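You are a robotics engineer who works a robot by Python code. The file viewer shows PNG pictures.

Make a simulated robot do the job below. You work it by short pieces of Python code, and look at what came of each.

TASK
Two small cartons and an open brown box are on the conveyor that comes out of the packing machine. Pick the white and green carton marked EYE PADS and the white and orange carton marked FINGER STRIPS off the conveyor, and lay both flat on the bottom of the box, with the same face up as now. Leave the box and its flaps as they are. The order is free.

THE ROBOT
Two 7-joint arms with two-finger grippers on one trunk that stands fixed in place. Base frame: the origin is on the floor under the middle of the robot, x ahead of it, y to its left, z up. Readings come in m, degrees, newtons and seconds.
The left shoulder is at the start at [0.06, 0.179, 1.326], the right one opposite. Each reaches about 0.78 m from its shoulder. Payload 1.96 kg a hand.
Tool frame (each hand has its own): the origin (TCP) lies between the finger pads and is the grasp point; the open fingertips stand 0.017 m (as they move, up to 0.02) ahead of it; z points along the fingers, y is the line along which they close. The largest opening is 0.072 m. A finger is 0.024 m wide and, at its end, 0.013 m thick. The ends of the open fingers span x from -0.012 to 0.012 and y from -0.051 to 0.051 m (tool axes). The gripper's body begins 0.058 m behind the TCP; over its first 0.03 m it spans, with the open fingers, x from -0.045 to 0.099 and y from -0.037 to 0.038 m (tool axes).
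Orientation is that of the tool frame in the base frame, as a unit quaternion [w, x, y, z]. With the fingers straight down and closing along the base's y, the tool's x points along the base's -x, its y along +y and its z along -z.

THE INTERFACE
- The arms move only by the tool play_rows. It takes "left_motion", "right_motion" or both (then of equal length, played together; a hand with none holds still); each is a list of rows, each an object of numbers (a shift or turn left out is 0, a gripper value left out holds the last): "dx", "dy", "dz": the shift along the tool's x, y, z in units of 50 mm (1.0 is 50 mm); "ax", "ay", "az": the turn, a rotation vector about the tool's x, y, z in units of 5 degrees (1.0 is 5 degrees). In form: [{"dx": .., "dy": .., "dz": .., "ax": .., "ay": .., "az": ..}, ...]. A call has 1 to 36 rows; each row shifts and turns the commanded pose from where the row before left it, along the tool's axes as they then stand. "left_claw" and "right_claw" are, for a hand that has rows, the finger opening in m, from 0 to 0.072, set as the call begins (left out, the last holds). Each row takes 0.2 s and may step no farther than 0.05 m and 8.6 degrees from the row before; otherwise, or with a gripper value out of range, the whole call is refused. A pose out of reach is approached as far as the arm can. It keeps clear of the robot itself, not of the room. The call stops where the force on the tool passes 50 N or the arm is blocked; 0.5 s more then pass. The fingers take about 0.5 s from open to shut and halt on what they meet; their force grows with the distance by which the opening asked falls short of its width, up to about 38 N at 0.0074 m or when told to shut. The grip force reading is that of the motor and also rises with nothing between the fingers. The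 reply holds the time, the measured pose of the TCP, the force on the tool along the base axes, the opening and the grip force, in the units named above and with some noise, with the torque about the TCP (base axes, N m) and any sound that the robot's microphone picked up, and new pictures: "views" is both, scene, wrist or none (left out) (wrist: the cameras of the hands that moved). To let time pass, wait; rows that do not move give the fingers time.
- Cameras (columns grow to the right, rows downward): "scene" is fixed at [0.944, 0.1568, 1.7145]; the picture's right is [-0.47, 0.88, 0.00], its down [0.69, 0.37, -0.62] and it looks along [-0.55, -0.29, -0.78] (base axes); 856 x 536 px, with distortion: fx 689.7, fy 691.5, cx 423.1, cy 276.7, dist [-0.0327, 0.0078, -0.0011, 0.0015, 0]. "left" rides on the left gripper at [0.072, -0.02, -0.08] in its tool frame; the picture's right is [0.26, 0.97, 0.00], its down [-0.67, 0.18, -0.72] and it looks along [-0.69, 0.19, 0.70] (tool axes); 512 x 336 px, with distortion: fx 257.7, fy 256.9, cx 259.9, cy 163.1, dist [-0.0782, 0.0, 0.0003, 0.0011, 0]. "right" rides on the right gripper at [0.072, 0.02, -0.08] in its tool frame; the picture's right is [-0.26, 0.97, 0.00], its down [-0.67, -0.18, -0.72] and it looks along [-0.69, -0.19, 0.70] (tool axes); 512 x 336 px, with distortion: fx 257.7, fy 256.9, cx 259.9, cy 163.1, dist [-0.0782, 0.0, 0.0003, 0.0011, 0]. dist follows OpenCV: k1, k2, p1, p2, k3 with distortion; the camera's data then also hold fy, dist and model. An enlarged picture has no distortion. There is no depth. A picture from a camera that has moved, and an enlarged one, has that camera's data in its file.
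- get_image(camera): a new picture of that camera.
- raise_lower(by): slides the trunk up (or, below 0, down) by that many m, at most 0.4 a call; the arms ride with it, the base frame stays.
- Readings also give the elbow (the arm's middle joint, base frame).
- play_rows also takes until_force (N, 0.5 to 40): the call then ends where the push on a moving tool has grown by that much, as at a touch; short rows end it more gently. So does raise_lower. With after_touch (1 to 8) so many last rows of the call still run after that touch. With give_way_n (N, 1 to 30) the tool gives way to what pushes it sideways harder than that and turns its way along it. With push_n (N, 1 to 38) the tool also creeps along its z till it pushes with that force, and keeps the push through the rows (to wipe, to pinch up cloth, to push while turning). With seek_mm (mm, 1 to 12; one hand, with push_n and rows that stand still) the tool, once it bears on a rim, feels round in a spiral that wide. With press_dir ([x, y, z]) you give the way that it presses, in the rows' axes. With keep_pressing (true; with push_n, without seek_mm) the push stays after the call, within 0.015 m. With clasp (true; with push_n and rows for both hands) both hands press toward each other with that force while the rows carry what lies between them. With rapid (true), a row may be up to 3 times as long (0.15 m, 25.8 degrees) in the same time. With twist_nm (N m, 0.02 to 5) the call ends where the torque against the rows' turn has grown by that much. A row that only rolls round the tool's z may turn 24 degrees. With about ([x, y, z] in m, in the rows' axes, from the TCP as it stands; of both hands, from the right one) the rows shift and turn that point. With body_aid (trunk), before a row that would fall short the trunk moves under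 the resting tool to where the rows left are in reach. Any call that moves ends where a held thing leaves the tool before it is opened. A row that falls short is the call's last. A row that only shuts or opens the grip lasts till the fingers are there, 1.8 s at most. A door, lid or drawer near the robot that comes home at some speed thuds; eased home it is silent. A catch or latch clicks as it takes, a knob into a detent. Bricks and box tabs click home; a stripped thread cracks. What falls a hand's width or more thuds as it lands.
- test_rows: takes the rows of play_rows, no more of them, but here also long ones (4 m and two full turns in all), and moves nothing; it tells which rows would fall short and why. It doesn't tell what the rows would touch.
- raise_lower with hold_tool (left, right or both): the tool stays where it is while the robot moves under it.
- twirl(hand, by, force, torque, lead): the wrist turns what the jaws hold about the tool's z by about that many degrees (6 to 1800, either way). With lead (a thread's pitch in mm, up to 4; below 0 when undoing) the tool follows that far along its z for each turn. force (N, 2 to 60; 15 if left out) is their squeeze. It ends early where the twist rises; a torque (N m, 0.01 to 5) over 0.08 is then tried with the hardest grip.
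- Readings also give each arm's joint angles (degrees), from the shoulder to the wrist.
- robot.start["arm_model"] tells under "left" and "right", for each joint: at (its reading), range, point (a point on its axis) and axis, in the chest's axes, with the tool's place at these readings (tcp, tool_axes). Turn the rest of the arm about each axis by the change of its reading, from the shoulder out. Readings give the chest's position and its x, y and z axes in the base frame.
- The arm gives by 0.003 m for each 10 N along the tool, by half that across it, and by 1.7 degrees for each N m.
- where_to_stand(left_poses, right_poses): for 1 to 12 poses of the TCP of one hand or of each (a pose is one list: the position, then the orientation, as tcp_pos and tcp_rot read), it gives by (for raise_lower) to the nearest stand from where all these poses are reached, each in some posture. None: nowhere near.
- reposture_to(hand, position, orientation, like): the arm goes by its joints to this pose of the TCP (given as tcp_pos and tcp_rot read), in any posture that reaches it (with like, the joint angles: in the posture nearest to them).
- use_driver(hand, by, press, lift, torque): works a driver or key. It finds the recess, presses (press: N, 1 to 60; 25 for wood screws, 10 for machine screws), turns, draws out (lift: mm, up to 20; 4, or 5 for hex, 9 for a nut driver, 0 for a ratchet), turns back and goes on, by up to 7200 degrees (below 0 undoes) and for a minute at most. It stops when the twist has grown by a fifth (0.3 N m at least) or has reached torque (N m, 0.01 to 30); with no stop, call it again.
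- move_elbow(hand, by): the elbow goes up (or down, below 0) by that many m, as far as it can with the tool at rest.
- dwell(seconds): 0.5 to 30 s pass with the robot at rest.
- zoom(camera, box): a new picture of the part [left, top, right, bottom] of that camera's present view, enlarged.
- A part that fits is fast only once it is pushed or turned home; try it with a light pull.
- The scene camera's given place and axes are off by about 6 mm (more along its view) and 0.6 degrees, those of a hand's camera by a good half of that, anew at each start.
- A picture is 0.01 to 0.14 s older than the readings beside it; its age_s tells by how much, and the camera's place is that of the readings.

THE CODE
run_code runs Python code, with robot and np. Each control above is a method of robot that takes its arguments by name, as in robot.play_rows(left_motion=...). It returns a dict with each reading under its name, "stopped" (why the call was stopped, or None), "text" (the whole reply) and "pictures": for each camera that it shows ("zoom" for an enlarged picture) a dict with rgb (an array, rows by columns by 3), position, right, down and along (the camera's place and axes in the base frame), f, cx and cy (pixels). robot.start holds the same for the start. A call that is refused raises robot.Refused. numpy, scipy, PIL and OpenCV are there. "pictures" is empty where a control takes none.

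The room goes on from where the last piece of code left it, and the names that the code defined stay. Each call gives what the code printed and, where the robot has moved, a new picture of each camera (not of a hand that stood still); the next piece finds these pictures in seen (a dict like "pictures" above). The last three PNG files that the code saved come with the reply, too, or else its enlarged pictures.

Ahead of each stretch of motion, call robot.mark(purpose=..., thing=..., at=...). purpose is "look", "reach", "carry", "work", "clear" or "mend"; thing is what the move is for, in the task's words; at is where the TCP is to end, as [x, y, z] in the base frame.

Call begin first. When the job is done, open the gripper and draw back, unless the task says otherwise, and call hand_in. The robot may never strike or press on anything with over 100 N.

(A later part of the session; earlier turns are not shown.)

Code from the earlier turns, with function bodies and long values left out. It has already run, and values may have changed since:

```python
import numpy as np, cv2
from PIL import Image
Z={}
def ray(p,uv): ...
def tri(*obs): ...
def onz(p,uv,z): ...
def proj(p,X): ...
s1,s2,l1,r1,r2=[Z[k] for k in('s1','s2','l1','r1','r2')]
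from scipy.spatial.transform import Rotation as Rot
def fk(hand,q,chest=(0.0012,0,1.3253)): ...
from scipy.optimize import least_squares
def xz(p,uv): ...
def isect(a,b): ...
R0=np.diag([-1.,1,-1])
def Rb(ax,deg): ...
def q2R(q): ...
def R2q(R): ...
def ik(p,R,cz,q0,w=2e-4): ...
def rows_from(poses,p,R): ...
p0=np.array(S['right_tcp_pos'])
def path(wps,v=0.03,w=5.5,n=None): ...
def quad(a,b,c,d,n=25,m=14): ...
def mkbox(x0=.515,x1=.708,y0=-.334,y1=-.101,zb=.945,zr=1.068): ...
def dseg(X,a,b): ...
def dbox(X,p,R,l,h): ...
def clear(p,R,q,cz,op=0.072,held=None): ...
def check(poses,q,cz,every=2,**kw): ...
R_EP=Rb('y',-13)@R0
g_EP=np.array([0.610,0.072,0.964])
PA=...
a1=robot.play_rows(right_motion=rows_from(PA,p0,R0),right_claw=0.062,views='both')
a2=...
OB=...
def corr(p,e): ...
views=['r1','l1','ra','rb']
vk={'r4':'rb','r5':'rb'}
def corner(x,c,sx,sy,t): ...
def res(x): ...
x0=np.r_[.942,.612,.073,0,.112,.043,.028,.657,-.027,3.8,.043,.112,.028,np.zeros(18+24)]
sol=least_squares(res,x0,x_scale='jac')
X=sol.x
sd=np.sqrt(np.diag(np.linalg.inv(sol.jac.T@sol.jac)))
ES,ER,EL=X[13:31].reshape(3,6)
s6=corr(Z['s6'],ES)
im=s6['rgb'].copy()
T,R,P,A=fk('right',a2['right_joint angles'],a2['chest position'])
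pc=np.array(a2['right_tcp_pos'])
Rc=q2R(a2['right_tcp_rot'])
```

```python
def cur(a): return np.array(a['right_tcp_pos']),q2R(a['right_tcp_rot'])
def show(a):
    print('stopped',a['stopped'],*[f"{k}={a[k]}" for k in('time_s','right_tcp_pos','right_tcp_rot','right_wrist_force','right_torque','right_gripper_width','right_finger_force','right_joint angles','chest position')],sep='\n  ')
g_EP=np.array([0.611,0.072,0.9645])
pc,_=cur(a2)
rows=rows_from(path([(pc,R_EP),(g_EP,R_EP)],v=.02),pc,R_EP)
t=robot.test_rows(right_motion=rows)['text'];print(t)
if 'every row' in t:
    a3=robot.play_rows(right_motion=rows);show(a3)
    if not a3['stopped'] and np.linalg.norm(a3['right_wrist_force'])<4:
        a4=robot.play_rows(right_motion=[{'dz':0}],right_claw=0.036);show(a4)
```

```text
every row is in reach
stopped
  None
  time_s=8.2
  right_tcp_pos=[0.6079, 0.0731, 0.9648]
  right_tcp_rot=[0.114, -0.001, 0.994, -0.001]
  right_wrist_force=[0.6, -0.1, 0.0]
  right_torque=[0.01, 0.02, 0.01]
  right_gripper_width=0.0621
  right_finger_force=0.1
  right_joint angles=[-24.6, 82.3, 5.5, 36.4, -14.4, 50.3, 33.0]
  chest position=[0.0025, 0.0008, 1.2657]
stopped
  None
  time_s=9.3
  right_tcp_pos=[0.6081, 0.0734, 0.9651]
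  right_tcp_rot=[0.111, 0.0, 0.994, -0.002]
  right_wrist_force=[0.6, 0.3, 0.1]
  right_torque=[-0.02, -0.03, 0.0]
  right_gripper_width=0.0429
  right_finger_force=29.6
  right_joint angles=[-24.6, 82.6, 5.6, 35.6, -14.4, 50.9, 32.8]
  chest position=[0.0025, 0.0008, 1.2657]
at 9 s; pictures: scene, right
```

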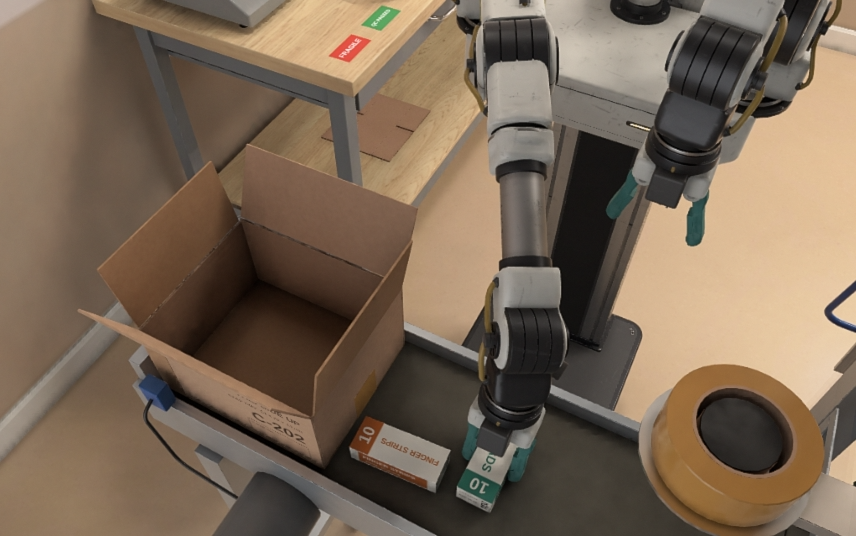

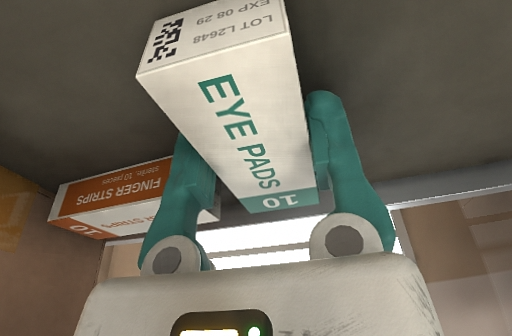

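```python
Z['held0']=seen['right']
s2c=corr(s2,ES);r2c=corr(r2,ER)
for n,a,b in[('flap near +y',(638,127),(410,100)),('flap +y near',(630,175),(426,153)),('flap +y far',(493,367),(383,277)),('flap -y far',(175,216),(147,302)),('rim -y far',(237,303),(165,237)),('bottom near +y',(620,320),(317,26))]:
    print(n,tri((s2c,a),(r2c,b)))
for n,uv,z in [('far+y bottom',(503,503),0.939),('near+y bottom',(620,320),0.939),('near-y bottom in',(411,231),0.944),('rim far+y',(487,429),1.066),('rim near-y',(384,143),1.066)]:
    print(n,onz(s2c,uv,z))
pc,Rc=cur(a4)
held=(Rc.T@(np.array([.6124,.073,.954])-pc),Rc.T)
def RE(yaw,lean): return Rb('y',-lean)@Rb('z',yaw)@R_EP
put_EP=np.array([0.574,-0.246,0.969])
W=[(pc,R_EP),(np.array([0.598,0.071,1.04]),RE(-3,2)),(np.array([0.572,0.045,1.165]),RE(-22,11)),(np.array([0.575,-0.04,1.228]),RE(-48,14)),(np.array([0.585,-0.16,1.232]),RE(-76,19)),
(np.array([0.592,-0.236,1.195]),RE(-90,19)),(np.array([0.588,-0.246,1.12]),RE(-90,12))]
PB=path(W)
qB=check(PB,np.array(a4['right_joint angles']),1.2657,op=.044,held=held)
PC=path([W[-1],(np.array([0.578,-0.246,1.03]),RE(-90,3.5)),(put_EP+[0,0,.012],RE(-90,0))],v=.022)
check(PC,qB,1.2657,every=1,op=.044,held=held)
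print(len(PB),len(PC));print(robot.test_rows(right_motion=rows_from(PB+PC,pc,R_EP))['text'])
```

```text
flap near +y (array([ 0.4673, -0.1021,  1.1586]), [0.0008, 0.0008])
flap +y near (array([ 0.516 , -0.0833,  1.1606]), [0.0007, 0.0007])
flap +y far (array([ 0.7034, -0.0841,  1.1621]), [0.0004, 0.0004])
flap -y far (array([ 0.7035, -0.3572,  1.1612]), [0.0001, 0.0001])
rim -y far (array([ 0.706 , -0.3379,  1.0669]), [0.0013, 0.0013])
bottom near +y (array([ 0.5113, -0.0997,  0.9447]), [0.001, 0.001])
far+y bottom [ 0.7099 -0.1024  0.939 ]
near+y bottom [ 0.5086 -0.1024  0.939 ]
near-y bottom in [ 0.5148 -0.3353  0.944 ]
rim far+y [ 0.7065 -0.1009  1.066 ]
rim near-y [ 0.5115 -0.3393  1.066 ]
0 [0.6074 0.0734 0.9714] [-26  82   0  37  -7  50  31] err0.0000 foreaxis:126(fpy) wristaxis:156(fpy) body:131(fpy) fing:135(py) held:152(py)
2 [0.6024 0.0724 1.0108] [-27  72   0  47  -9  49  33] err0.0000 foreaxis:144(fpy) wristaxis:155(fpy) body:122(fpy) fing:131(fpy) held:150(py)
4 [0.5923 0.0685 1.0686] [-28  60   0  59 -12  47  40] err0.0000 foreaxis:175(fpy) wristaxis:153(fpy) body:110(fpy) fing:116(fpy) held:138(fpy)
6 [0.5776 0.0574 1.1288] [-29  47   0  71 -18  46  54] err0.0000 foreaxis:206(fpy) wristaxis:157(fpy) body:101(fpy) fing:100(fpy) held:106(fpy)
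8 [0.572  0.0407 1.1727] [-28  40   0  75 -21  48  65] err0.0000 foreaxis:231(fpy) wristaxis:167(fpy) body:109(fpy) fing:81(fpy) held:78(fpy)
10 [0.5729 0.01   1.2058] [-26  36   0  77 -21  51  72] err0.0000 foreaxis:245(fpy) wristaxis:171(fpy) body:114(fpy) fing:57(fpy) held:49(fpy)
12 [ 0.5745 -0.0296  1.2263] [-22  32   0  79 -21  53  79] err0.0000 foreaxis:250(fpy) wristaxis:170(fpy) body:114(fpy) fing:45(fpy) held:44(fpy)
14 [ 0.5769 -0.07    1.2298] [-18  30   0  82 -22  52  86] err0.0000 foreaxis:243(fpy) wristaxis:161(fpy) body:104(fpy) fing:37(fpy) held:38(fpy)
16 [ 0.5808 -0.1146  1.2315] [-13  28   0  84 -22  50  92] err0.0000 foreaxis:239(fpy) wristaxis:160(fpy) body:93(fpy) fing:54(fpy) held:34(fpy)
18 [ 0.5852 -0.162   1.232 ] [ -7  28   0  84 -20  49  97] err0.0000 foreaxis:243(fpy) wristaxis:171(fpy) body:84(fpy) fing:88(fpy) held:50(fpy)
20 [ 0.5909 -0.2217  1.2103] [  0  31   0  83 -18  48 100] err0.0000 foreaxis:232(fnear) wristaxis:168(fnear) body:74(fpy) fing:89(fnear) held:73(fmy)
22 [ 0.5913 -0.2424  1.1688] [  3  36   0  83 -17  45 100] err0.0000 foreaxis:198(fnear) wristaxis:139(fnear) body:58(fpy) fing:71(fnear) held:45(fmy)
24 [ 0.5886 -0.2459  1.1267] [  3  42   0  80 -17  46  99] err0.0000 foreaxis:166(fnear) wristaxis:115(fnear) body:51(fpy) fing:49(fnear) held:33(fmy)
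25 [ 0.588 -0.246  1.12 ] [  3  43   0  80 -17  46  99] err0.0000 foreaxis:162(fnear) wristaxis:113(fnear) body:49(fpy) fing:45(near) held:32(fmy)
0 [ 0.5874 -0.246   1.1157] [  3  44   0  80 -17  46  99] err0.0000 foreaxis:159(fnear) wristaxis:111(fnear) body:48(fpy) fing:43(near) held:31(fmy)
1 [ 0.5861 -0.246   1.1053] [  3  45   0  79 -17  46  99] err0.0000 foreaxis:152(fnear) wristaxis:107(fnear) body:46(fpy) fing:38(near) held:29(my)
2 [ 0.5842 -0.246   1.0888] [  3  48   0  78 -17  47  99] err0.0000 foreaxis:141(fnear) wristaxis:100(fnear) body:43(fpy) fing:33(near) held:28(my)
3 [ 0.5819 -0.246   1.0693] [  3  50   0  77 -17  47  99] err0.0000 foreaxis:128(fnear) wristaxis:93(fnear) body:36(fnear) fing:28(near) held:28(my)
4 [ 0.5799 -0.246   1.0497] [  3  54   0  75 -17  47  99] err0.0000 foreaxis:116(fnear) wristaxis:85(fnear) body:27(near) fing:24(near) held:28(my)
5 [ 0.578  -0.246   1.0301] [  3  57   0  73 -17  48  99] err0.0000 foreaxis:103(fnear) wristaxis:77(fnear) body:23(near) fing:22(near) held:28(my)
6 [ 0.5763 -0.246   1.0105] [  3  60   0  71 -17  48  99] err0.0000 foreaxis:92(fnear) wristaxis:70(fnear) body:21(near) fing:20(near) held:28(my)
7 [ 0.575  -0.246   0.9945] [  3  63   0  69 -17  48  99] err0.0000 foreaxis:82(fnear) wristaxis:63(near) body:21(near) fing:20(near) held:28(my)
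8 [ 0.5743 -0.246   0.9847] [  3  65   0  67 -18  49  99] err0.0000 foreaxis:76(fnear) wristaxis:61(near) body:21(near) fing:20(near) held:28(my)
9 [ 0.574 -0.246  0.981] [  3  65   0  67 -17  49  99] err0.0000 foreaxis:74(fnear) wristaxis:60(near) body:21(near) fing:20(near) held:28(my)
26 10
every row is in reach
at 9 s; pictures: scene
```

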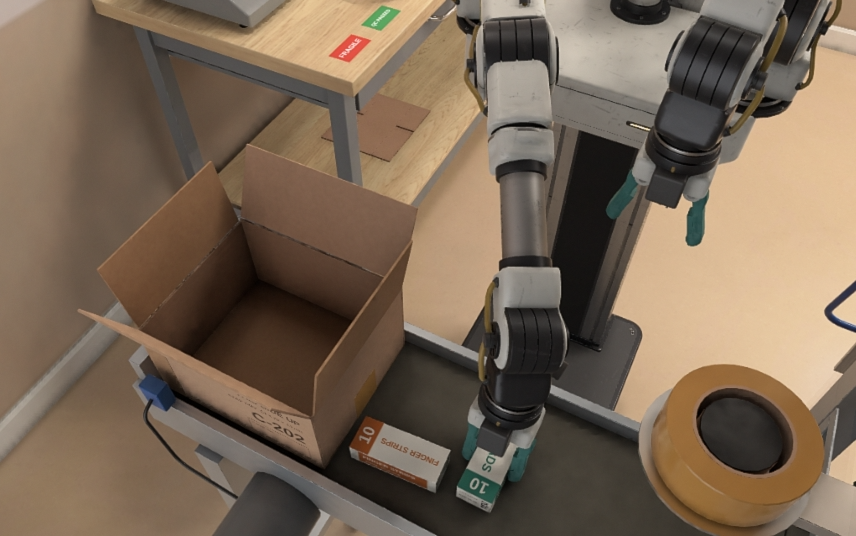

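```python
BOX=mkbox(.513,.706,-.337,-.104)
put_EP=np.array([0.571,-0.248,0.969])
W[-1]=(np.array([0.586,-0.248,1.12]),RE(-90,12))
PB=path(W)
robot.mark(purpose='carry',thing='white and green carton marked EYE PADS',at=list(map(float,put_EP)))
a5=robot.play_rows(right_motion=rows_from(PB,pc,R_EP));show(a5);print(a5['right_elbow'])
```

```text
stopped
  None
  time_s=15.5
  right_tcp_pos=[0.5879, -0.249, 1.1195]
  right_tcp_rot=[0.153, 0.707, 0.69, -0.006]
  right_wrist_force=[0.2, 0.4, -1.2]
  right_torque=[0.01, 0.01, 0.0]
  right_gripper_width=0.0429
  right_finger_force=29.3
  right_joint angles=[-10.6, 43.8, -20.2, 81.2, 2.1, 44.0, 87.3]
  chest position=[0.0032, -0.0005, 1.2647]
[0.2702, -0.1546, 1.4382]
at 16 s; pictures: scene, right
```

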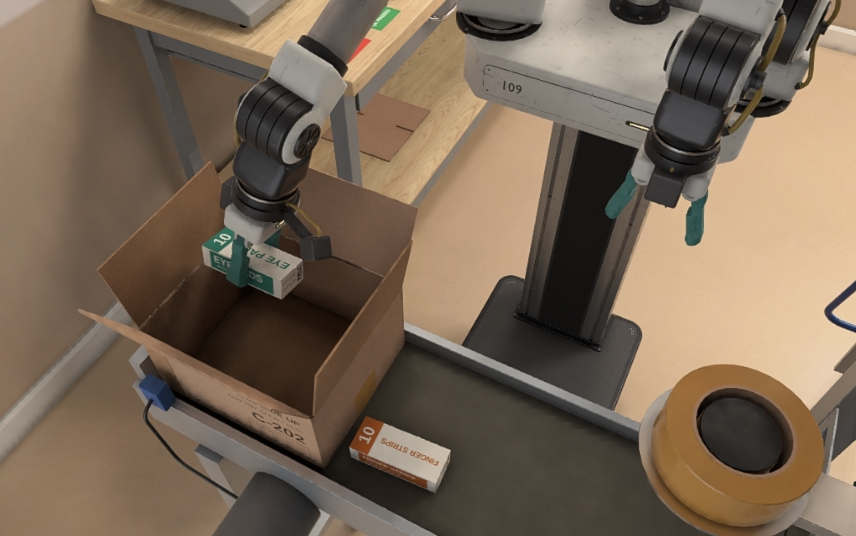

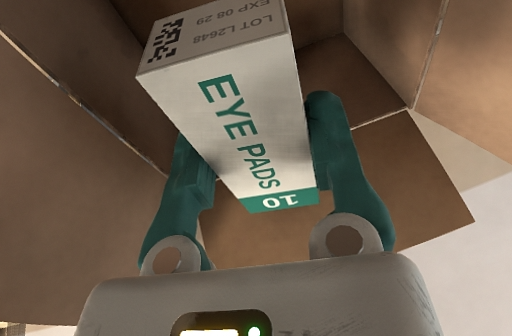

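```python
Z['rc']=seen['right']
rc=corr(Z['rc'],ER)
print(onz(rc,(344,33),.944),onz(rc,(411,109),1.066),onz(rc,(167,175),1.066))
pc,Rc=cur(a5);Rcmd=RE(-90,12)
PC=path([(pc,Rcmd),(np.array([0.575,-0.248,1.03]),RE(-90,3.5)),(put_EP+[0,0,.011],RE(-90,0))],v=.022)
a6=robot.play_rows(right_motion=rows_from(PC,pc,Rcmd));show(a6)
Rcmd=RE(-90,0)
if not a6['stopped'] and np.linalg.norm(a6['right_wrist_force'])<3:
    pc,_=cur(a6)
    a7=robot.play_rows(right_motion=rows_from([(pc-[0,0,.002*i],Rcmd) for i in range(1,9)],pc,Rcmd),until_force=2.5);show(a7)
```

```text
[ 0.7073 -0.3393  0.944 ] [ 0.7089 -0.3407  1.066 ] [ 0.5099 -0.3075  1.066 ]
stopped
  None
  time_s=17.8
  right_tcp_pos=[0.5701, -0.2478, 0.98]
  right_tcp_rot=[0.081, 0.703, 0.702, -0.08]
  right_wrist_force=[-0.7, -0.6, 0.0]
  right_torque=[0.01, -0.01, 0.01]
  right_gripper_width=0.0429
  right_finger_force=29.3
  right_joint angles=[-7.8, 65.2, -17.5, 69.6, 4.0, 46.0, 87.7]
  chest position=[0.0034, -0.0005, 1.2647]
stopped
  stopped in row 8 (right hand): the force on the tool changed by as much as was asked; the commanded pose now lies on the row's line, as far along as the tool got
  time_s=19.8
  right_tcp_pos=[0.5699, -0.2494, 0.9686]
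  right_tcp_rot=[0.081, 0.703, 0.702, -0.079]
  right_wrist_force=[0.1, -0.6, 0.8]
  right_torque=[0.01, 0.02, -0.01]
  right_gripper_width=0.0429
  right_finger_force=29.4
  right_joint angles=[-7.6, 66.7, -17.3, 69.0, 4.2, 45.2, 87.7]
  chest position=[0.0033, -0.0005, 1.2647]
at 20 s; pictures: scene, right
```

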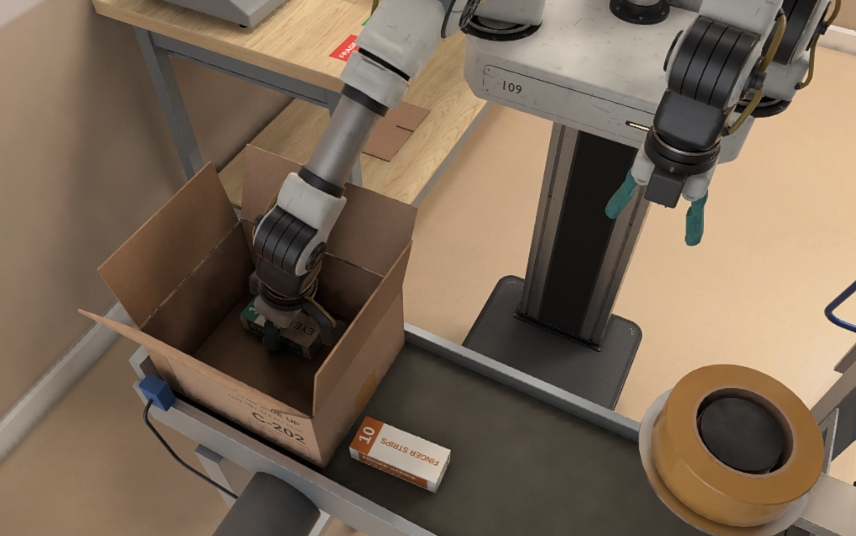

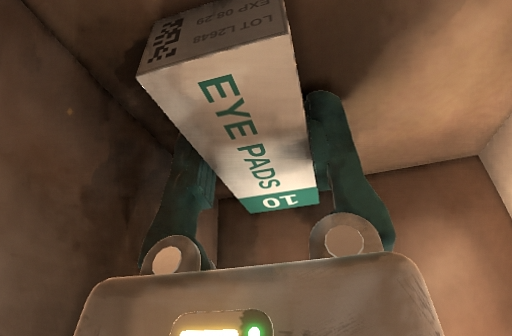

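```python
cF=np.array([0.6563,-0.0278,0.9535]);RzF=Rb('z',3.9)
def RF(lam,side,yaw=3.9): return Rb('z',yaw)@Rb('y',-lam)@Rb('x',-side)@Rb('z',-90)@R0
qn=np.array([-18,84,0,30,-10,50,110.])
for off in(.008,.014,.02):
 for side in(3,6,9):
  for lam in(14,15,16):
    p=cF+RzF@[-.0035,off,.0155];R=RF(lam,side);q,e=ik(p,R,1.2647,qn)
    print(off,side,lam,np.round(q).astype(int),'%.4f'%e,clear(p,R,q,1.2647,.06))
pc,_=cur(a7);Rcmd=RE(-90,0)
for lam,side in((14,6),(15,6),(15,8),(16,8)):
    R=RF(lam,side);g=cF+RzF@[-.0035,.014,.0155]
    W2=[(pc,Rcmd),(np.array([0.574,-0.249,1.03]),RE(-90,2)),(np.array([0.584,-0.243,1.13]),RE(-90,12)),(np.array([0.586,-0.19,1.21]),RF(19,12,1)),(np.array([0.588,-0.085,1.225]),RF(21,10,2)),(np.array([0.60,-0.015,1.18]),RF(21,9,3.9)),(np.array([0.625,-0.002,1.09]),RF(18,side)),(g+[-.011,.006,.055],RF(lam+1,side)),(g,R)]
    print(lam,side,robot.test_rows(right_motion=rows_from(path(W2),pc,Rcmd))['text'])
```

```text
0.008 3 14 [-17  86   0  28  -8  53 107] 0.0000 foreaxis:55(fpy) wristaxis:73(fpy) body:39(py) fing:68(py)
0.008 3 15 [-17  84   0  32  -8  50 108] 0.0000 foreaxis:56(fpy) wristaxis:72(fpy) body:39(py) fing:68(py)
0.008 3 16 [-17  83   0  35  -9  47 109] 0.0000 foreaxis:57(fpy) wristaxis:72(fpy) body:39(py) fing:68(py)
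0.008 6 14 [-20  88 -10  25   0  55 108] 0.0006 foreaxis:62(fpy) wristaxis:82(fpy) body:42(py) fing:67(py)
0.008 6 15 [-18  86   0  29 -12  53 111] 0.0000 foreaxis:61(fpy) wristaxis:82(fpy) body:42(py) fing:68(py)
0.008 6 16 [-18  84   0  32 -13  50 112] 0.0000 foreaxis:62(fpy) wristaxis:82(fpy) body:42(py) fing:68(py)
0.008 9 14 [-22  88 -13  26   0  55 110] 0.0032 foreaxis:70(fpy) wristaxis:92(fpy) body:45(py) fing:66(py)
0.008 9 15 [-22  88 -13  25   0  55 110] 0.0007 foreaxis:70(fpy) wristaxis:92(fpy) body:45(py) fing:67(py)
0.008 9 16 [-19  86   0  28 -16  53 115] 0.0000 foreaxis:67(fpy) wristaxis:92(fpy) body:45(py) fing:67(py)
0.014 3 14 [-17  87   0  26  -8  54 108] 0.0000 foreaxis:58(fpy) wristaxis:78(fpy) body:45(py) fing:74(py)
0.014 3 15 [-17  85   0  30  -8  51 108] 0.0000 foreaxis:59(fpy) wristaxis:78(fpy) body:45(py) fing:74(py)
0.014 3 16 [-18  83   0  34  -9  48 109] 0.0000 foreaxis:60(fpy) wristaxis:78(fpy) body:45(py) fing:74(py)
0.014 6 14 [-21  88 -10  25   0  55 108] 0.0016 foreaxis:66(fpy) wristaxis:88(fpy) body:48(py) fing:73(py)
0.014 6 15 [-18  87   0  26 -12  54 111] 0.0000 foreaxis:64(fpy) wristaxis:88(fpy) body:48(py) fing:73(py)
0.014 6 16 [-18  85   0  31 -13  51 112] 0.0000 foreaxis:66(fpy) wristaxis:88(fpy) body:48(py) fing:74(py)
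0.014 9 14 [-22  88 -13  26   0  55 110] 0.0042 foreaxis:74(fpy) wristaxis:98(fpy) body:51(py) fing:72(py)
0.014 9 15 [-22  89 -13  25   0  55 111] 0.0017 foreaxis:74(fpy) wristaxis:98(fpy) body:51(py) fing:72(py)
0.014 9 16 [-19  88   0  26 -16  54 115] 0.0000 foreaxis:71(fpy) wristaxis:98(fpy) body:51(py) fing:73(py)
0.02 3 14 [-19  89  -7  24   0  55 107] 0.0002 foreaxis:63(fpy) wristaxis:84(fpy) body:51(py) fing:80(py)
0.02 3 15 [-18  86   0  28  -8  52 109] 0.0000 foreaxis:63(fpy) wristaxis:84(fpy) body:51(py) fing:80(py)
0.02 3 16 [-18  84   0  32  -9  49 110] 0.0000 foreaxis:64(fpy) wristaxis:84(fpy) body:51(py) fing:80(py)
0.02 6 14 [-21  88 -10  25   0  55 109] 0.0026 foreaxis:70(fpy) wristaxis:94(fpy) body:54(py) fing:79(py)
0.02 6 15 [-21  89 -10  24  -1  55 109] 0.0001 foreaxis:70(fpy) wristaxis:94(fpy) body:54(py) fing:79(py)
0.02 6 16 [-19  86   0  29 -13  52 113] 0.0000 foreaxis:69(fpy) wristaxis:94(fpy) body:54(py) fing:80(py)
0.02 9 14 [-23  88 -13  26   0  55 111] 0.0053 foreaxis:78(fpy) wristaxis:104(fpy) body:57(py) fing:78(py)
0.02 9 15 [-23  89 -14  25   0  55 111] 0.0029 foreaxis:78(fpy) wristaxis:104(fpy) body:57(py) fing:78(py)
0.02 9 16 [-23  89 -14  24   0  55 112] 0.0004 foreaxis:79(fpy) wristaxis:104(fpy) body:57(py) fing:79(py)
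14 6 every row is in reach
15 6 every row is in reach
15 8 every row is in reach
16 8 every row is in reach
at 20 s; pictures: scene
```

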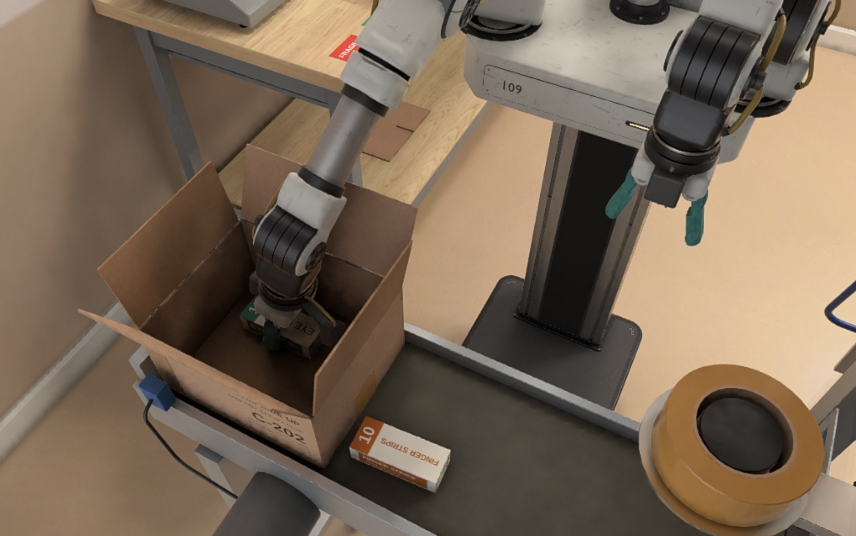

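```python
R_FS=RF(14.5,4);g_FS=cF+RzF@[-.0035,.012,.0155]
pre_FS=g_FS+[-.010,.005,.055]
W2=[(pc,Rcmd),(np.array([0.573,-0.249,1.03]),RE(-90,2)),(np.array([0.584,-0.243,1.13]),RE(-90,12)),(np.array([0.586,-0.19,1.21]),RF(19,12,1)),(np.array([0.588,-0.085,1.227]),RF(21,10,2)),(np.array([0.60,-0.013,1.18]),RF(21,8,3.9)),(np.array([0.626,-0.004,1.09]),RF(18,5)),(pre_FS,RF(15.5,4))]
PD=path(W2)
check(PD,np.array(a7['right_joint angles']),1.2647,op=.058)
t=robot.test_rows(right_motion=rows_from(PD+[(g_FS,R_FS)],pc,Rcmd))['text'];print(t)
if 'every row' in t:
    robot.mark(purpose='clear',thing='white and green carton marked EYE PADS',at=list(map(float,pc)))
    a8=robot.play_rows(right_motion=[{'dz':0}],right_claw=0.058);show(a8)
    if a8['right_gripper_width']>.055 and not a8['stopped']:
        robot.mark(purpose='reach',thing='white and orange carton marked FINGER STRIPS',at=list(map(float,g_FS)))
        a9=robot.play_rows(right_motion=rows_from(PD,pc,Rcmd));show(a9)
```

```text
0 [ 0.5701 -0.2494  0.975 ] [  3  65   0  68 -18  47  99] err0.0000 foreaxis:69(fnear) wristaxis:57(near) body:19(near) fing:11(near)
2 [ 0.572  -0.2492  1.015 ] [  4  59   1  72 -18  49  99] err0.0000 foreaxis:95(fnear) wristaxis:71(fnear) body:20(near) fing:12(near)
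4 [ 0.5779 -0.2476  1.0737] [  3  50   0  77 -17  49  98] err0.0000 foreaxis:133(fnear) wristaxis:95(fnear) body:37(fnear) fing:19(near)
6 [ 0.584  -0.2429  1.1305] [  3  41   0  81 -17  47  99] err0.0000 foreaxis:170(fnear) wristaxis:116(fnear) body:46(fpy) fing:41(fnear)
8 [ 0.5854 -0.2166  1.1874] [  0  33   0  83 -17  48 101] err0.0000 foreaxis:214(fnear) wristaxis:151(fnear) body:53(fpy) fing:68(fnear)
10 [ 0.5864 -0.1729  1.2154] [ -5  30   0  83 -17  49 105] err0.0000 foreaxis:232(fpy) wristaxis:161(fpy) body:78(fpy) fing:82(fnear)
12 [ 0.5873 -0.112   1.2256] [-12  31   0  81 -18  51 112] err0.0000 foreaxis:236(fpy) wristaxis:156(fpy) body:99(fpy) fing:33(fpy)
14 [ 0.5906 -0.0538  1.2182] [-18  35   0  76 -18  53 116] err0.0000 foreaxis:237(fpy) wristaxis:155(fpy) body:101(fpy) fing:27(fpy)
16 [ 0.6004 -0.0126  1.1784] [-22  42   0  71 -18  51 119] err0.0000 foreaxis:212(fpy) wristaxis:137(fpy) body:70(fpy) fing:57(fpy)
18 [ 0.6163 -0.0053  1.1242] [-21  51   0  65 -15  48 117] err0.0000 foreaxis:168(fpy) wristaxis:104(fpy) body:38(fpy) fing:69(fpy)
20 [ 0.6321 -0.005   1.0663] [-20  62   0  55 -12  48 114] err0.0000 foreaxis:124(fpy) wristaxis:86(fpy) body:39(fpy) fing:78(fpy)
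22 [ 0.6408 -0.0101  1.0293] [-19  70   0  48 -10  49 111] err0.0000 foreaxis:97(fpy) wristaxis:82(fpy) body:41(fpy) fing:78(py)
23 [ 0.642  -0.0111  1.024 ] [-18  71   0  46 -10  49 111] err0.0000 foreaxis:94(fpy) wristaxis:81(fpy) body:41(fpy) fing:77(py)
every row is in reach
stopped
  None
  time_s=20.6
  right_tcp_pos=[0.5697, -0.249, 0.9685]
  right_tcp_rot=[0.081, 0.703, 0.702, -0.079]
  right_wrist_force=[0.7, 0.7, 1.0]
  right_torque=[-0.01, -0.04, -0.05]
  right_gripper_width=0.0578
  right_finger_force=0.0
  right_joint angles=[-7.6, 66.7, -17.3, 69.0, 4.2, 45.2, 87.7]
  chest position=[0.0033, -0.0004, 1.2647]
stopped
  None
  time_s=25.9
  right_tcp_pos=[0.6422, -0.0081, 1.0259]
  right_tcp_rot=[0.119, 0.68, 0.72, 0.074]
  right_wrist_force=[-0.5, 0.4, 0.3]
  right_torque=[0.03, 0.0, 0.02]
  right_gripper_width=0.0578
  right_finger_force=0.0
  right_joint angles=[-24.9, 71.2, -14.0, 47.5, 5.9, 48.2, 105.2]
  chest position=[0.0032, 0.0013, 1.2646]
at 26 s; pictures: scene, right
```

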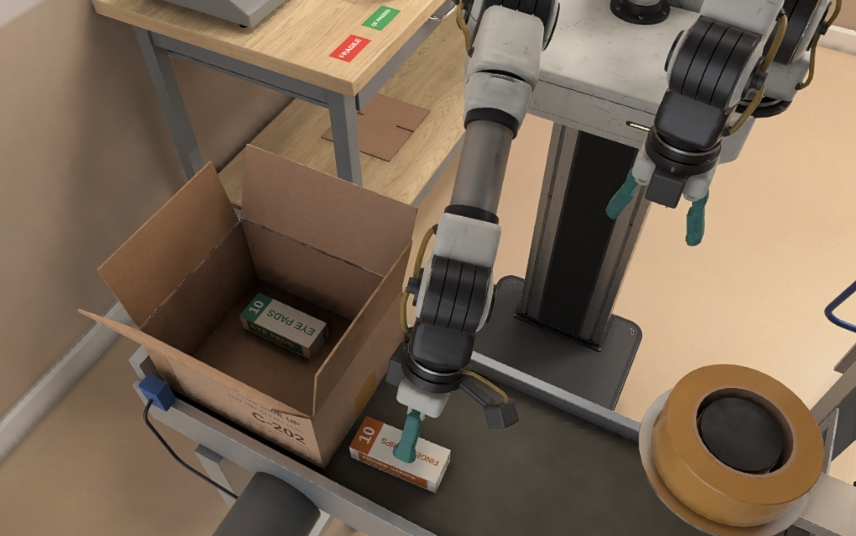

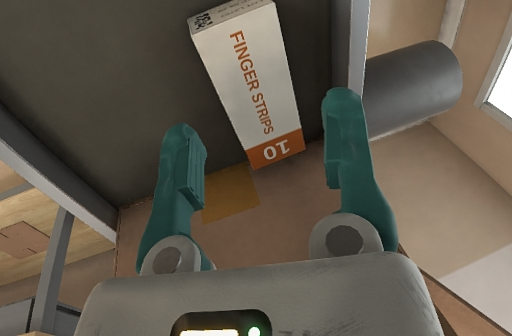

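```python
Z['rd']=seen['right'];Z['sd']=seen['scene']
Z['r6']=robot.zoom(camera='right',box=[140,0,390,215])['pictures']['zoom']
Z['s7']=robot.zoom(camera='scene',box=[200,270,370,380])['pictures']['zoom']
Z['l4']=robot.zoom(camera='left',box=[50,110,200,220])['pictures']['zoom']
rd=corr(Z['r6'],ER)
for sx in(-1,1):
    for sy in(-1,1):
        for t in(0,1): print(sx,sy,t,proj(rd,corner(X,'F',sx,sy,t)))
```

```text
-1 -1 0 [[229.0799 232.0349]]
-1 -1 1 [[241.572  266.1548]]
-1 1 0 [[141.0378  38.9053]]
-1 1 1 [[148.088   65.5121]]
1 -1 0 [[296.9732 204.1523]]
1 -1 1 [[315.8794 235.7601]]
1 1 0 [[247.4197  -5.809 ]]
1 1 1 [[271.1094  13.9567]]
at 26 s; pictures: 050_zoom.png, 051_zoom.png, 052_zoom.png
```

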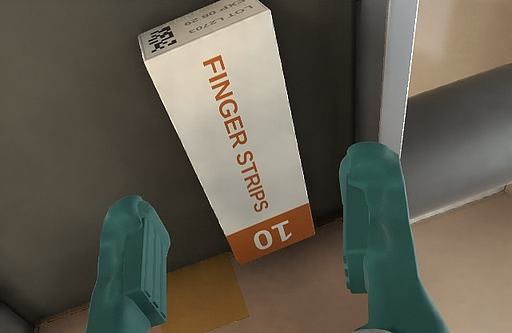

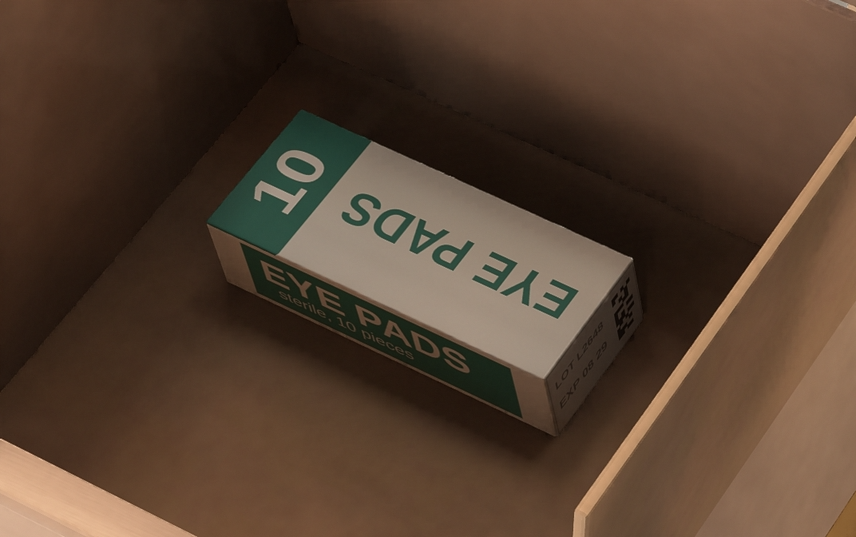

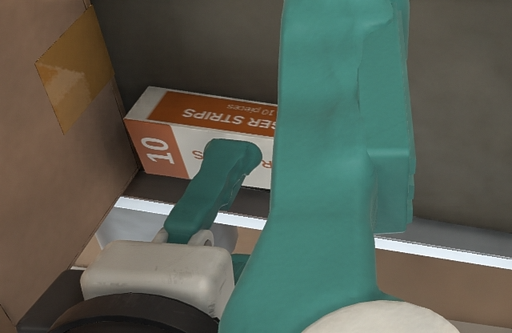

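```python
OB+=[('r6','F',-1,-1,1,(240,264.5)),('r6','F',-1,1,1,(145,62)),('r6','F',1,-1,1,(315,234)),('r6','F',1,1,1,(271,10)),('r6','F',-1,1,0,(138,35))]
views=['r1','l1','ra','rb','r6']
sol=least_squares(res,np.r_[X,np.zeros(6)],x_scale='jac');X=sol.x;print(X[:13],np.abs(sol.fun).max())
ES,ER,EL=X[13:31].reshape(3,6)
print([onz(corr(Z['s7'],ES),uv,X[0]+.0035+.0284) for uv in((302,110),(207,223),(545,379),(632,258))])
cF=np.array([X[7],X[8],X[0]+.0142])
g_FS=cF+RzF@[-.003,.012,.0145];print(g_FS)
pc,_=cur(a9);Rcmd=RF(15.5,4)
mid=g_FS+[-.001,.0005,.009]
a10=robot.play_rows(right_motion=rows_from(path([(pc,Rcmd),(mid,R_FS)],v=.02),pc,Rcmd));show(a10)
if not a10['stopped'] and np.linalg.norm(a10['right_wrist_force'])<2.5:
    pc,_=cur(a10)
    a11=robot.play_rows(right_motion=rows_from([(pc+(g_FS-pc)*i/4,R_FS) for i in range(1,5)],pc,R_FS),until_force=2.5);show(a11)
```

```text
[ 0.9394  0.6127  0.0729 -0.0985  0.109   0.0434  0.0285  0.6567 -0.0269
  3.8921  0.0433  0.1093  0.0284] 1.6089000131024043
[array([ 0.5488, -0.3044,  0.9713]), array([ 0.5922, -0.3045,  0.9713]), array([ 0.5918, -0.1952,  0.9713]), array([ 0.5487, -0.1958,  0.9713])]
[ 0.6529 -0.0151  0.9681]
stopped
  None
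  time_s=27.9
  right_tcp_pos=[0.6516, -0.0154, 0.9757]
  right_tcp_rot=[0.112, 0.681, 0.72, 0.068]
  right_wrist_force=[-1.0, -0.2, 0.1]
  right_torque=[0.03, -0.04, 0.02]
  right_gripper_width=0.0578
  right_finger_force=0.1
  right_joint angles=[-21.9, 83.7, -13.5, 32.5, 6.4, 51.3, 105.2]
  chest position=[0.0033, 0.0013, 1.2646]
stopped
  None
  time_s=29.0
  right_tcp_pos=[0.6543, -0.0148, 0.9694]
  right_tcp_rot=[0.112, 0.681, 0.72, 0.068]
  right_wrist_force=[0.0, -0.7, -0.1]
  right_torque=[-0.01, -0.01, 0.0]
  right_gripper_width=0.0578
  right_finger_force=0.0
  right_joint angles=[-21.5, 85.9, -13.5, 29.7, 6.3, 51.9, 105.4]
  chest position=[0.0033, 0.0013, 1.2646]
at 29 s; pictures: scene, right
```

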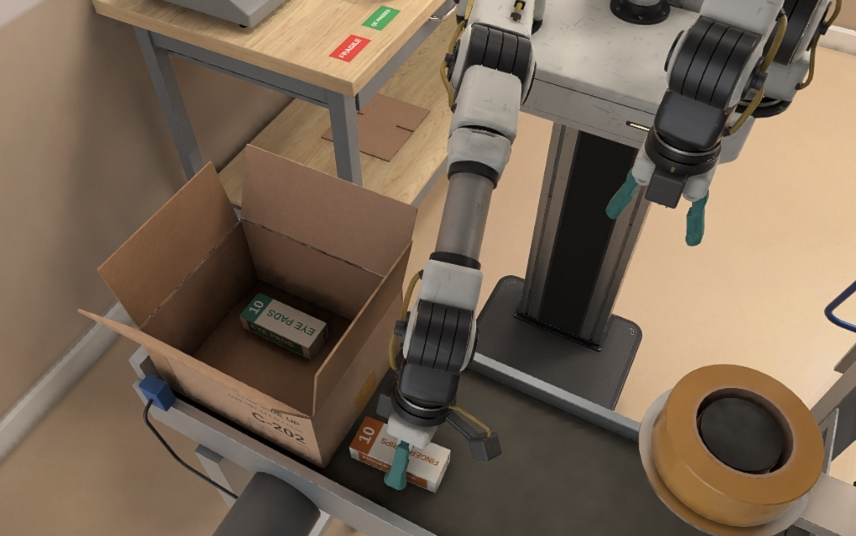

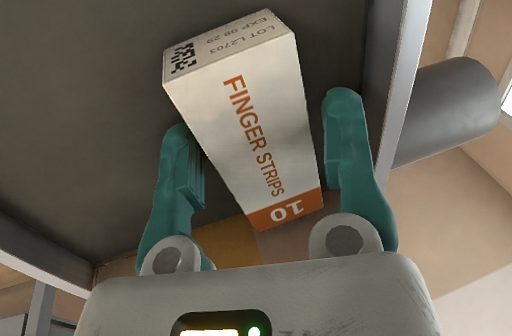

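```python
pc,_=cur(a11)
a12=robot.play_rows(right_motion=rows_from([(pc+[-.001,0,-.002],R_FS)]*5,pc,R_FS),right_claw=0.036);show(a12)
Z['r7']=robot.zoom(camera='right',box=[120,0,400,245])['pictures']['zoom']
Z['s8']=robot.zoom(camera='scene',box=[335,400,475,500])['pictures']['zoom']
```

```text
stopped
  None
  time_s=30.3
  right_tcp_pos=[0.6513, -0.0149, 0.9688]
  right_tcp_rot=[0.113, 0.681, 0.72, 0.069]
  right_wrist_force=[-0.7, 0.0, 3.8]
  right_torque=[0.06, -0.04, -0.01]
  right_gripper_width=0.0457
  right_finger_force=32.5
  right_joint angles=[-21.5, 85.9, -13.5, 29.9, 6.4, 51.7, 105.5]
  chest position=[0.0019, 0.0006, 1.2656]
at 30 s; pictures: scene, right, 057_zoom.png, 058_zoom.png
```

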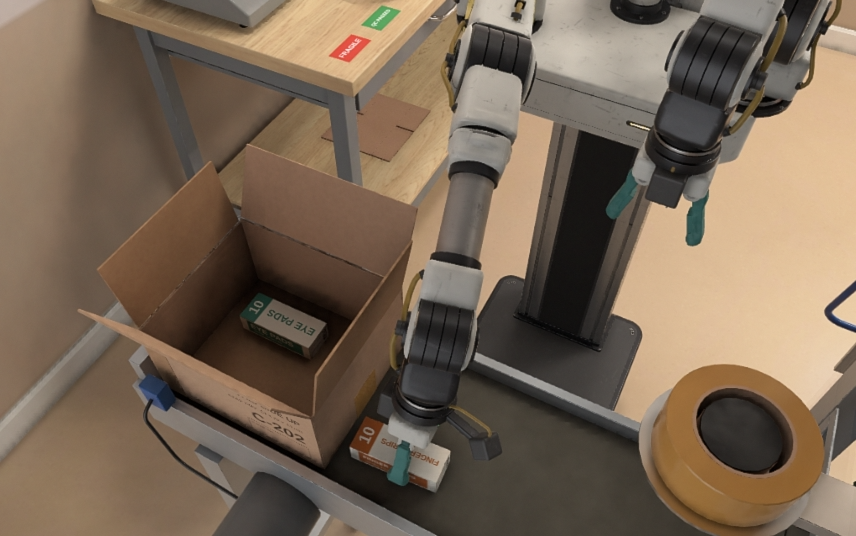

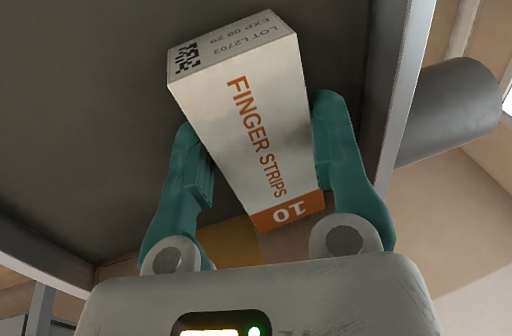

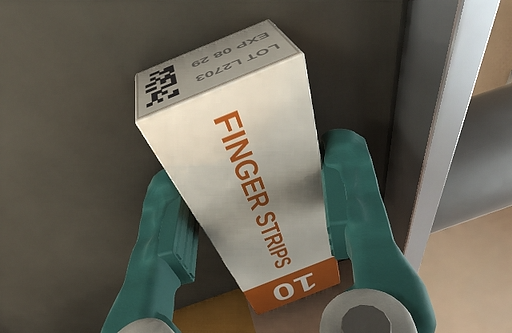

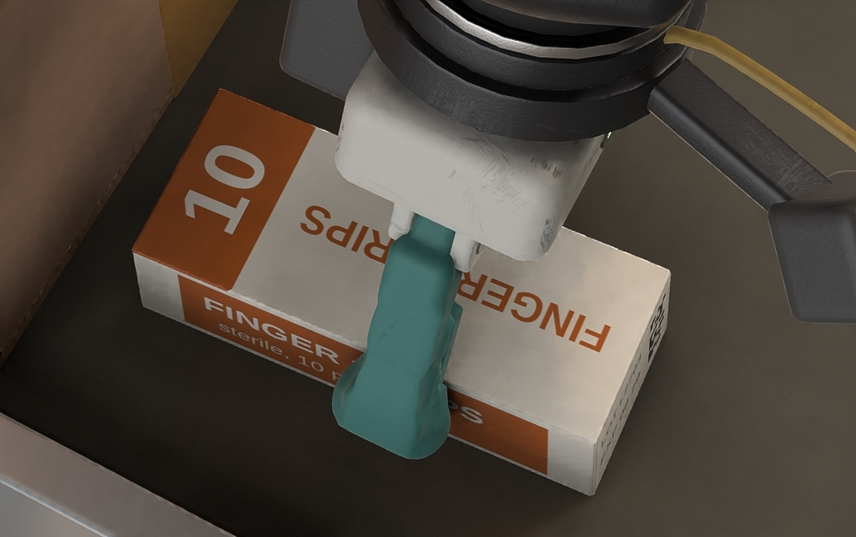

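```python
put_FS=np.array([0.650,-0.238,0.972])
robot.mark(purpose='carry',thing='white and orange carton marked FINGER STRIPS',at=list(map(float,put_FS)))
pc,Rc=cur(a12)
heldF=(Rc.T@(cF-pc),Rc.T@Rb('z',93.9))
Rcmd=RF(15.5,4)
a13=robot.play_rows(right_motion=rows_from(path([(pc,R_FS),(pc+[-.009,.008,.045],Rcmd)],v=.02),pc,R_FS));show(a13)
Z['r8']=robot.zoom(camera='right',box=[120,0,400,245])['pictures']['zoom']
```

```text
stopped
  None
  time_s=32.1
  right_tcp_pos=[0.6427, -0.0064, 1.0119]
  right_tcp_rot=[0.119, 0.68, 0.719, 0.076]
  right_wrist_force=[0.0, 0.3, 0.0]
  right_torque=[-0.01, 0.03, 0.0]
  right_gripper_width=0.0457
  right_finger_force=32.9
  right_joint angles=[-24.8, 73.2, -14.0, 46.3, 6.1, 47.3, 105.6]
  chest position=[0.0031, -0.0014, 1.2654]
at 32 s; pictures: scene, right, 061_zoom.png
```

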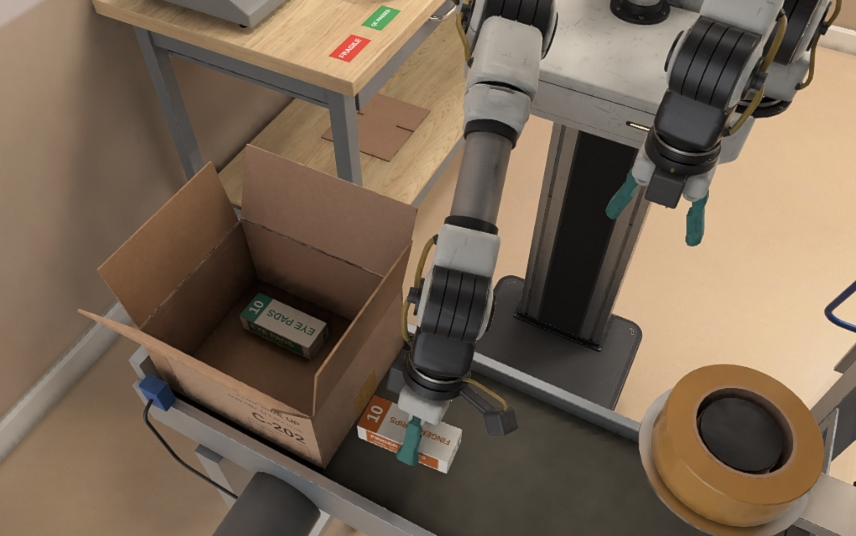

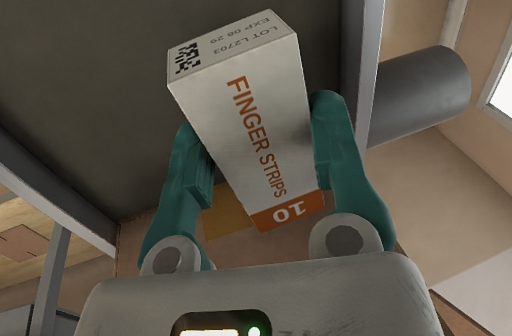

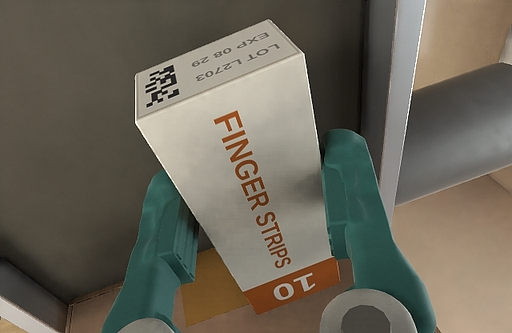

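```python
r8=corr(Z['r8'],ER);pc,Rc=cur(a13)
ob=[((-1,1,1),(135,121)),((-1,1,0),(135,74)),((1,1,1),(305,53)),((1,1,0),(269,19)),((-1,-1,1),(256,314)),((1,-1,1),(340,283))]
def f(x):
    R=Rot.from_rotvec(x[3:]).as_matrix()
    return np.concatenate([proj(r8,x[:3]+R@np.array([a*.0433/2,b*.1093/2,(c-.5)*.0284]))[0]-uv for (a,b,c),uv in ob])
s=least_squares(f,np.r_[pc,0,0,.07]);Rk=Rot.from_rotvec(s.x[3:]).as_matrix()
heldF=(Rc.T@(s.x[:3]-pc),Rc.T@Rk@Rb('z',90))
R_put=RF(14.5,4,0)
print(s.fun,'carton at put:',R_put@heldF[0],Rot.from_matrix(R_put@Rc.T@Rk).as_euler('xyz',degrees=True))
put_FS=np.array([0.649,-0.238,0.972])
W3=[(pc,Rcmd),(np.array([0.624,0.011,1.09]),RF(18,4)),(np.array([0.598,0.010,1.18]),RF(21,3)),(np.array([0.584,-0.04,1.232]),RF(22,3,3)),(np.array([0.596,-0.14,1.236]),RF(21,4,1)),(np.array([0.615,-0.225,1.195]),RF(21,4,0)),(np.array([0.636,-0.238,1.11]),RF(18,4,0)),(np.array([0.646,-0.238,1.035]),RF(15.5,4,0))]
PE=path(W3,v=.027)
q=check(PE,np.array(a13['right_joint angles']),1.2654,op=.046,held=heldF)
check([(put_FS,R_put)],q,1.2654,op=.056,held=heldF)
print(robot.test_rows(right_motion=rows_from(PE+[(put_FS,R_put)],pc,Rcmd))['text'])
```

```text
[-0.2564 -0.2241 -0.5795  0.7595 -0.4021 -0.5047  1.5644  0.5439 -0.2236
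  0.3175 -0.0612 -0.9521] carton at put: [ 0.0031 -0.0129 -0.0159] [-0.2334  0.063  -0.0445]
0 [ 0.6415 -0.0046  1.0174] [-19  73   0  45 -11  49 112] err0.0000 foreaxis:96(fpy) wristaxis:88(fpy) body:49(fpy) fing:84(py) held:30(py)
2 [0.6336 0.0058 1.0519] [-20  66   0  52 -12  48 114] err0.0000 foreaxis:122(fpy) wristaxis:96(fpy) body:52(fpy) fing:91(fpy) held:40(py)
4 [0.6206 0.011  1.1025] [-22  56   0  60 -13  48 115] err0.0000 foreaxis:158(fpy) wristaxis:107(fpy) body:52(fpy) fing:86(fpy) held:38(fpy)
6 [0.6052 0.0105 1.1552] [-22  46   0  68 -12  48 116] err0.0000 foreaxis:197(fpy) wristaxis:131(fpy) body:62(fpy) fing:82(fpy) held:27(fpy)
8 [0.5918 0.0009 1.2023] [-22  38   0  73 -12  50 115] err0.0000 foreaxis:234(fpy) wristaxis:160(fpy) body:92(fpy) fing:71(fpy) held:18(fpy)
10 [ 0.584  -0.0435  1.2323] [-17  31   0  79 -11  50 110] err0.0000 foreaxis:249(fpy) wristaxis:169(fpy) body:112(fpy) fing:46(fpy) held:38(fpy)
12 [ 0.5891 -0.0955  1.2352] [-11  30   0  80  -9  50 105] err0.0000 foreaxis:248(fpy) wristaxis:166(fpy) body:113(fpy) fing:39(fpy) held:41(fpy)
14 [ 0.5974 -0.1491  1.2354] [-5 30  0 79 -7 50 98] err0.0000 foreaxis:254(fpy) wristaxis:176(fpy) body:110(fpy) fing:67(fpy) held:47(fpy)
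16 [ 0.6076 -0.2043  1.2152] [ 2 33  0 78 -5 48 91] err0.0000 foreaxis:243(fnear) wristaxis:182(fnear) body:89(fpy) fing:108(fnear) held:79(fpy)
18 [ 0.6194 -0.2294  1.1813] [ 4 39  0 76 -3 45 88] err0.0000 foreaxis:216(fnear) wristaxis:164(fnear) body:68(fpy) fing:85(ffar) held:55(fmy)
20 [ 0.6327 -0.2374  1.1273] [ 5 48  0 70 -3 43 88] err0.0000 foreaxis:179(fnear) wristaxis:140(fmy) body:49(fpy) fing:49(ffar) held:36(fmy)
22 [ 0.6416 -0.238   1.0746] [ 5 56  0 65 -4 42 88] err0.0000 foreaxis:144(fnear) wristaxis:125(fmy) body:39(fpy) fing:20(far) held:30(my)
24 [ 0.6456 -0.238   1.04  ] [ 5 62  0 60 -4 41 88] err0.0000 foreaxis:121(fnear) wristaxis:108(ffar) body:33(fpy) fing:16(far) held:30(my)
25 [ 0.646 -0.238  1.035] [ 5 63  0 60 -4 41 88] err0.0000 foreaxis:117(fnear) wristaxis:106(ffar) body:32(py) fing:17(far) held:30(my)
0 [ 0.649 -0.238  0.972] [ 5 74  0 51 -4 40 89] err0.0000 foreaxis:74(fnear) wristaxis:82(far) body:28(py) fing:8(far) held:30(my)
every row is in reach
at 32 s; pictures: scene
```

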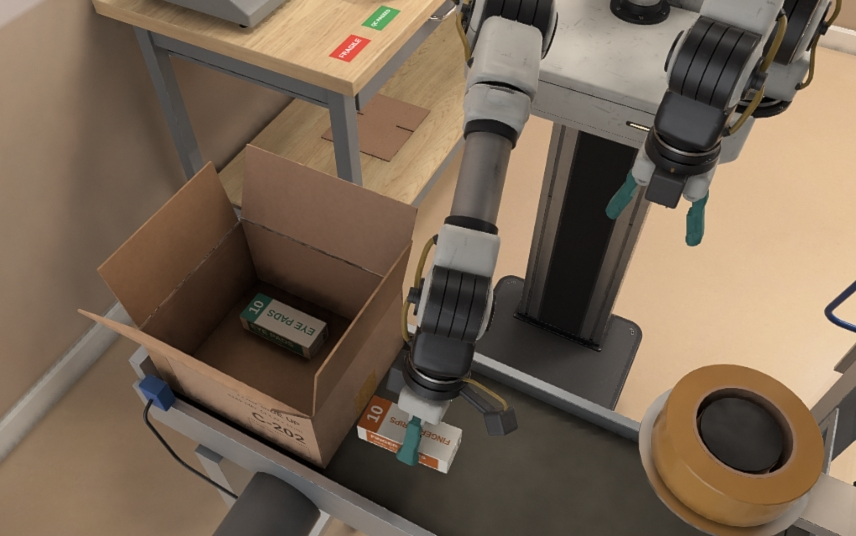

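```python
W3[1]=(np.array([0.624,0.014,1.09]),RF(18,4));W3[2]=(np.array([0.597,0.017,1.185]),RF(21,3));W3[3]=(np.array([0.584,-0.032,1.236]),RF(22,3,3))
PE=path(W3,v=.027)
t=robot.test_rows(right_motion=rows_from(PE,pc,Rcmd))['text'];print(t)
if 'every row' in t:
    a14=robot.play_rows(right_motion=rows_from(PE,pc,Rcmd));show(a14);Rcmd=W3[-1][1]
```

```text
every row is in reach
stopped
  None
  time_s=37.9
  right_tcp_pos=[0.6461, -0.2392, 1.0342]
  right_tcp_rot=[0.122, 0.704, 0.696, 0.07]
  right_wrist_force=[-0.4, 0.0, -1.1]
  right_torque=[0.04, -0.01, -0.03]
  right_gripper_width=0.0457
  right_finger_force=32.6
  right_joint angles=[-3.2, 63.5, -15.2, 61.0, 15.1, 41.1, 78.7]
  chest position=[0.0027, 0.0002, 1.2654]
at 38 s; pictures: scene, right
```

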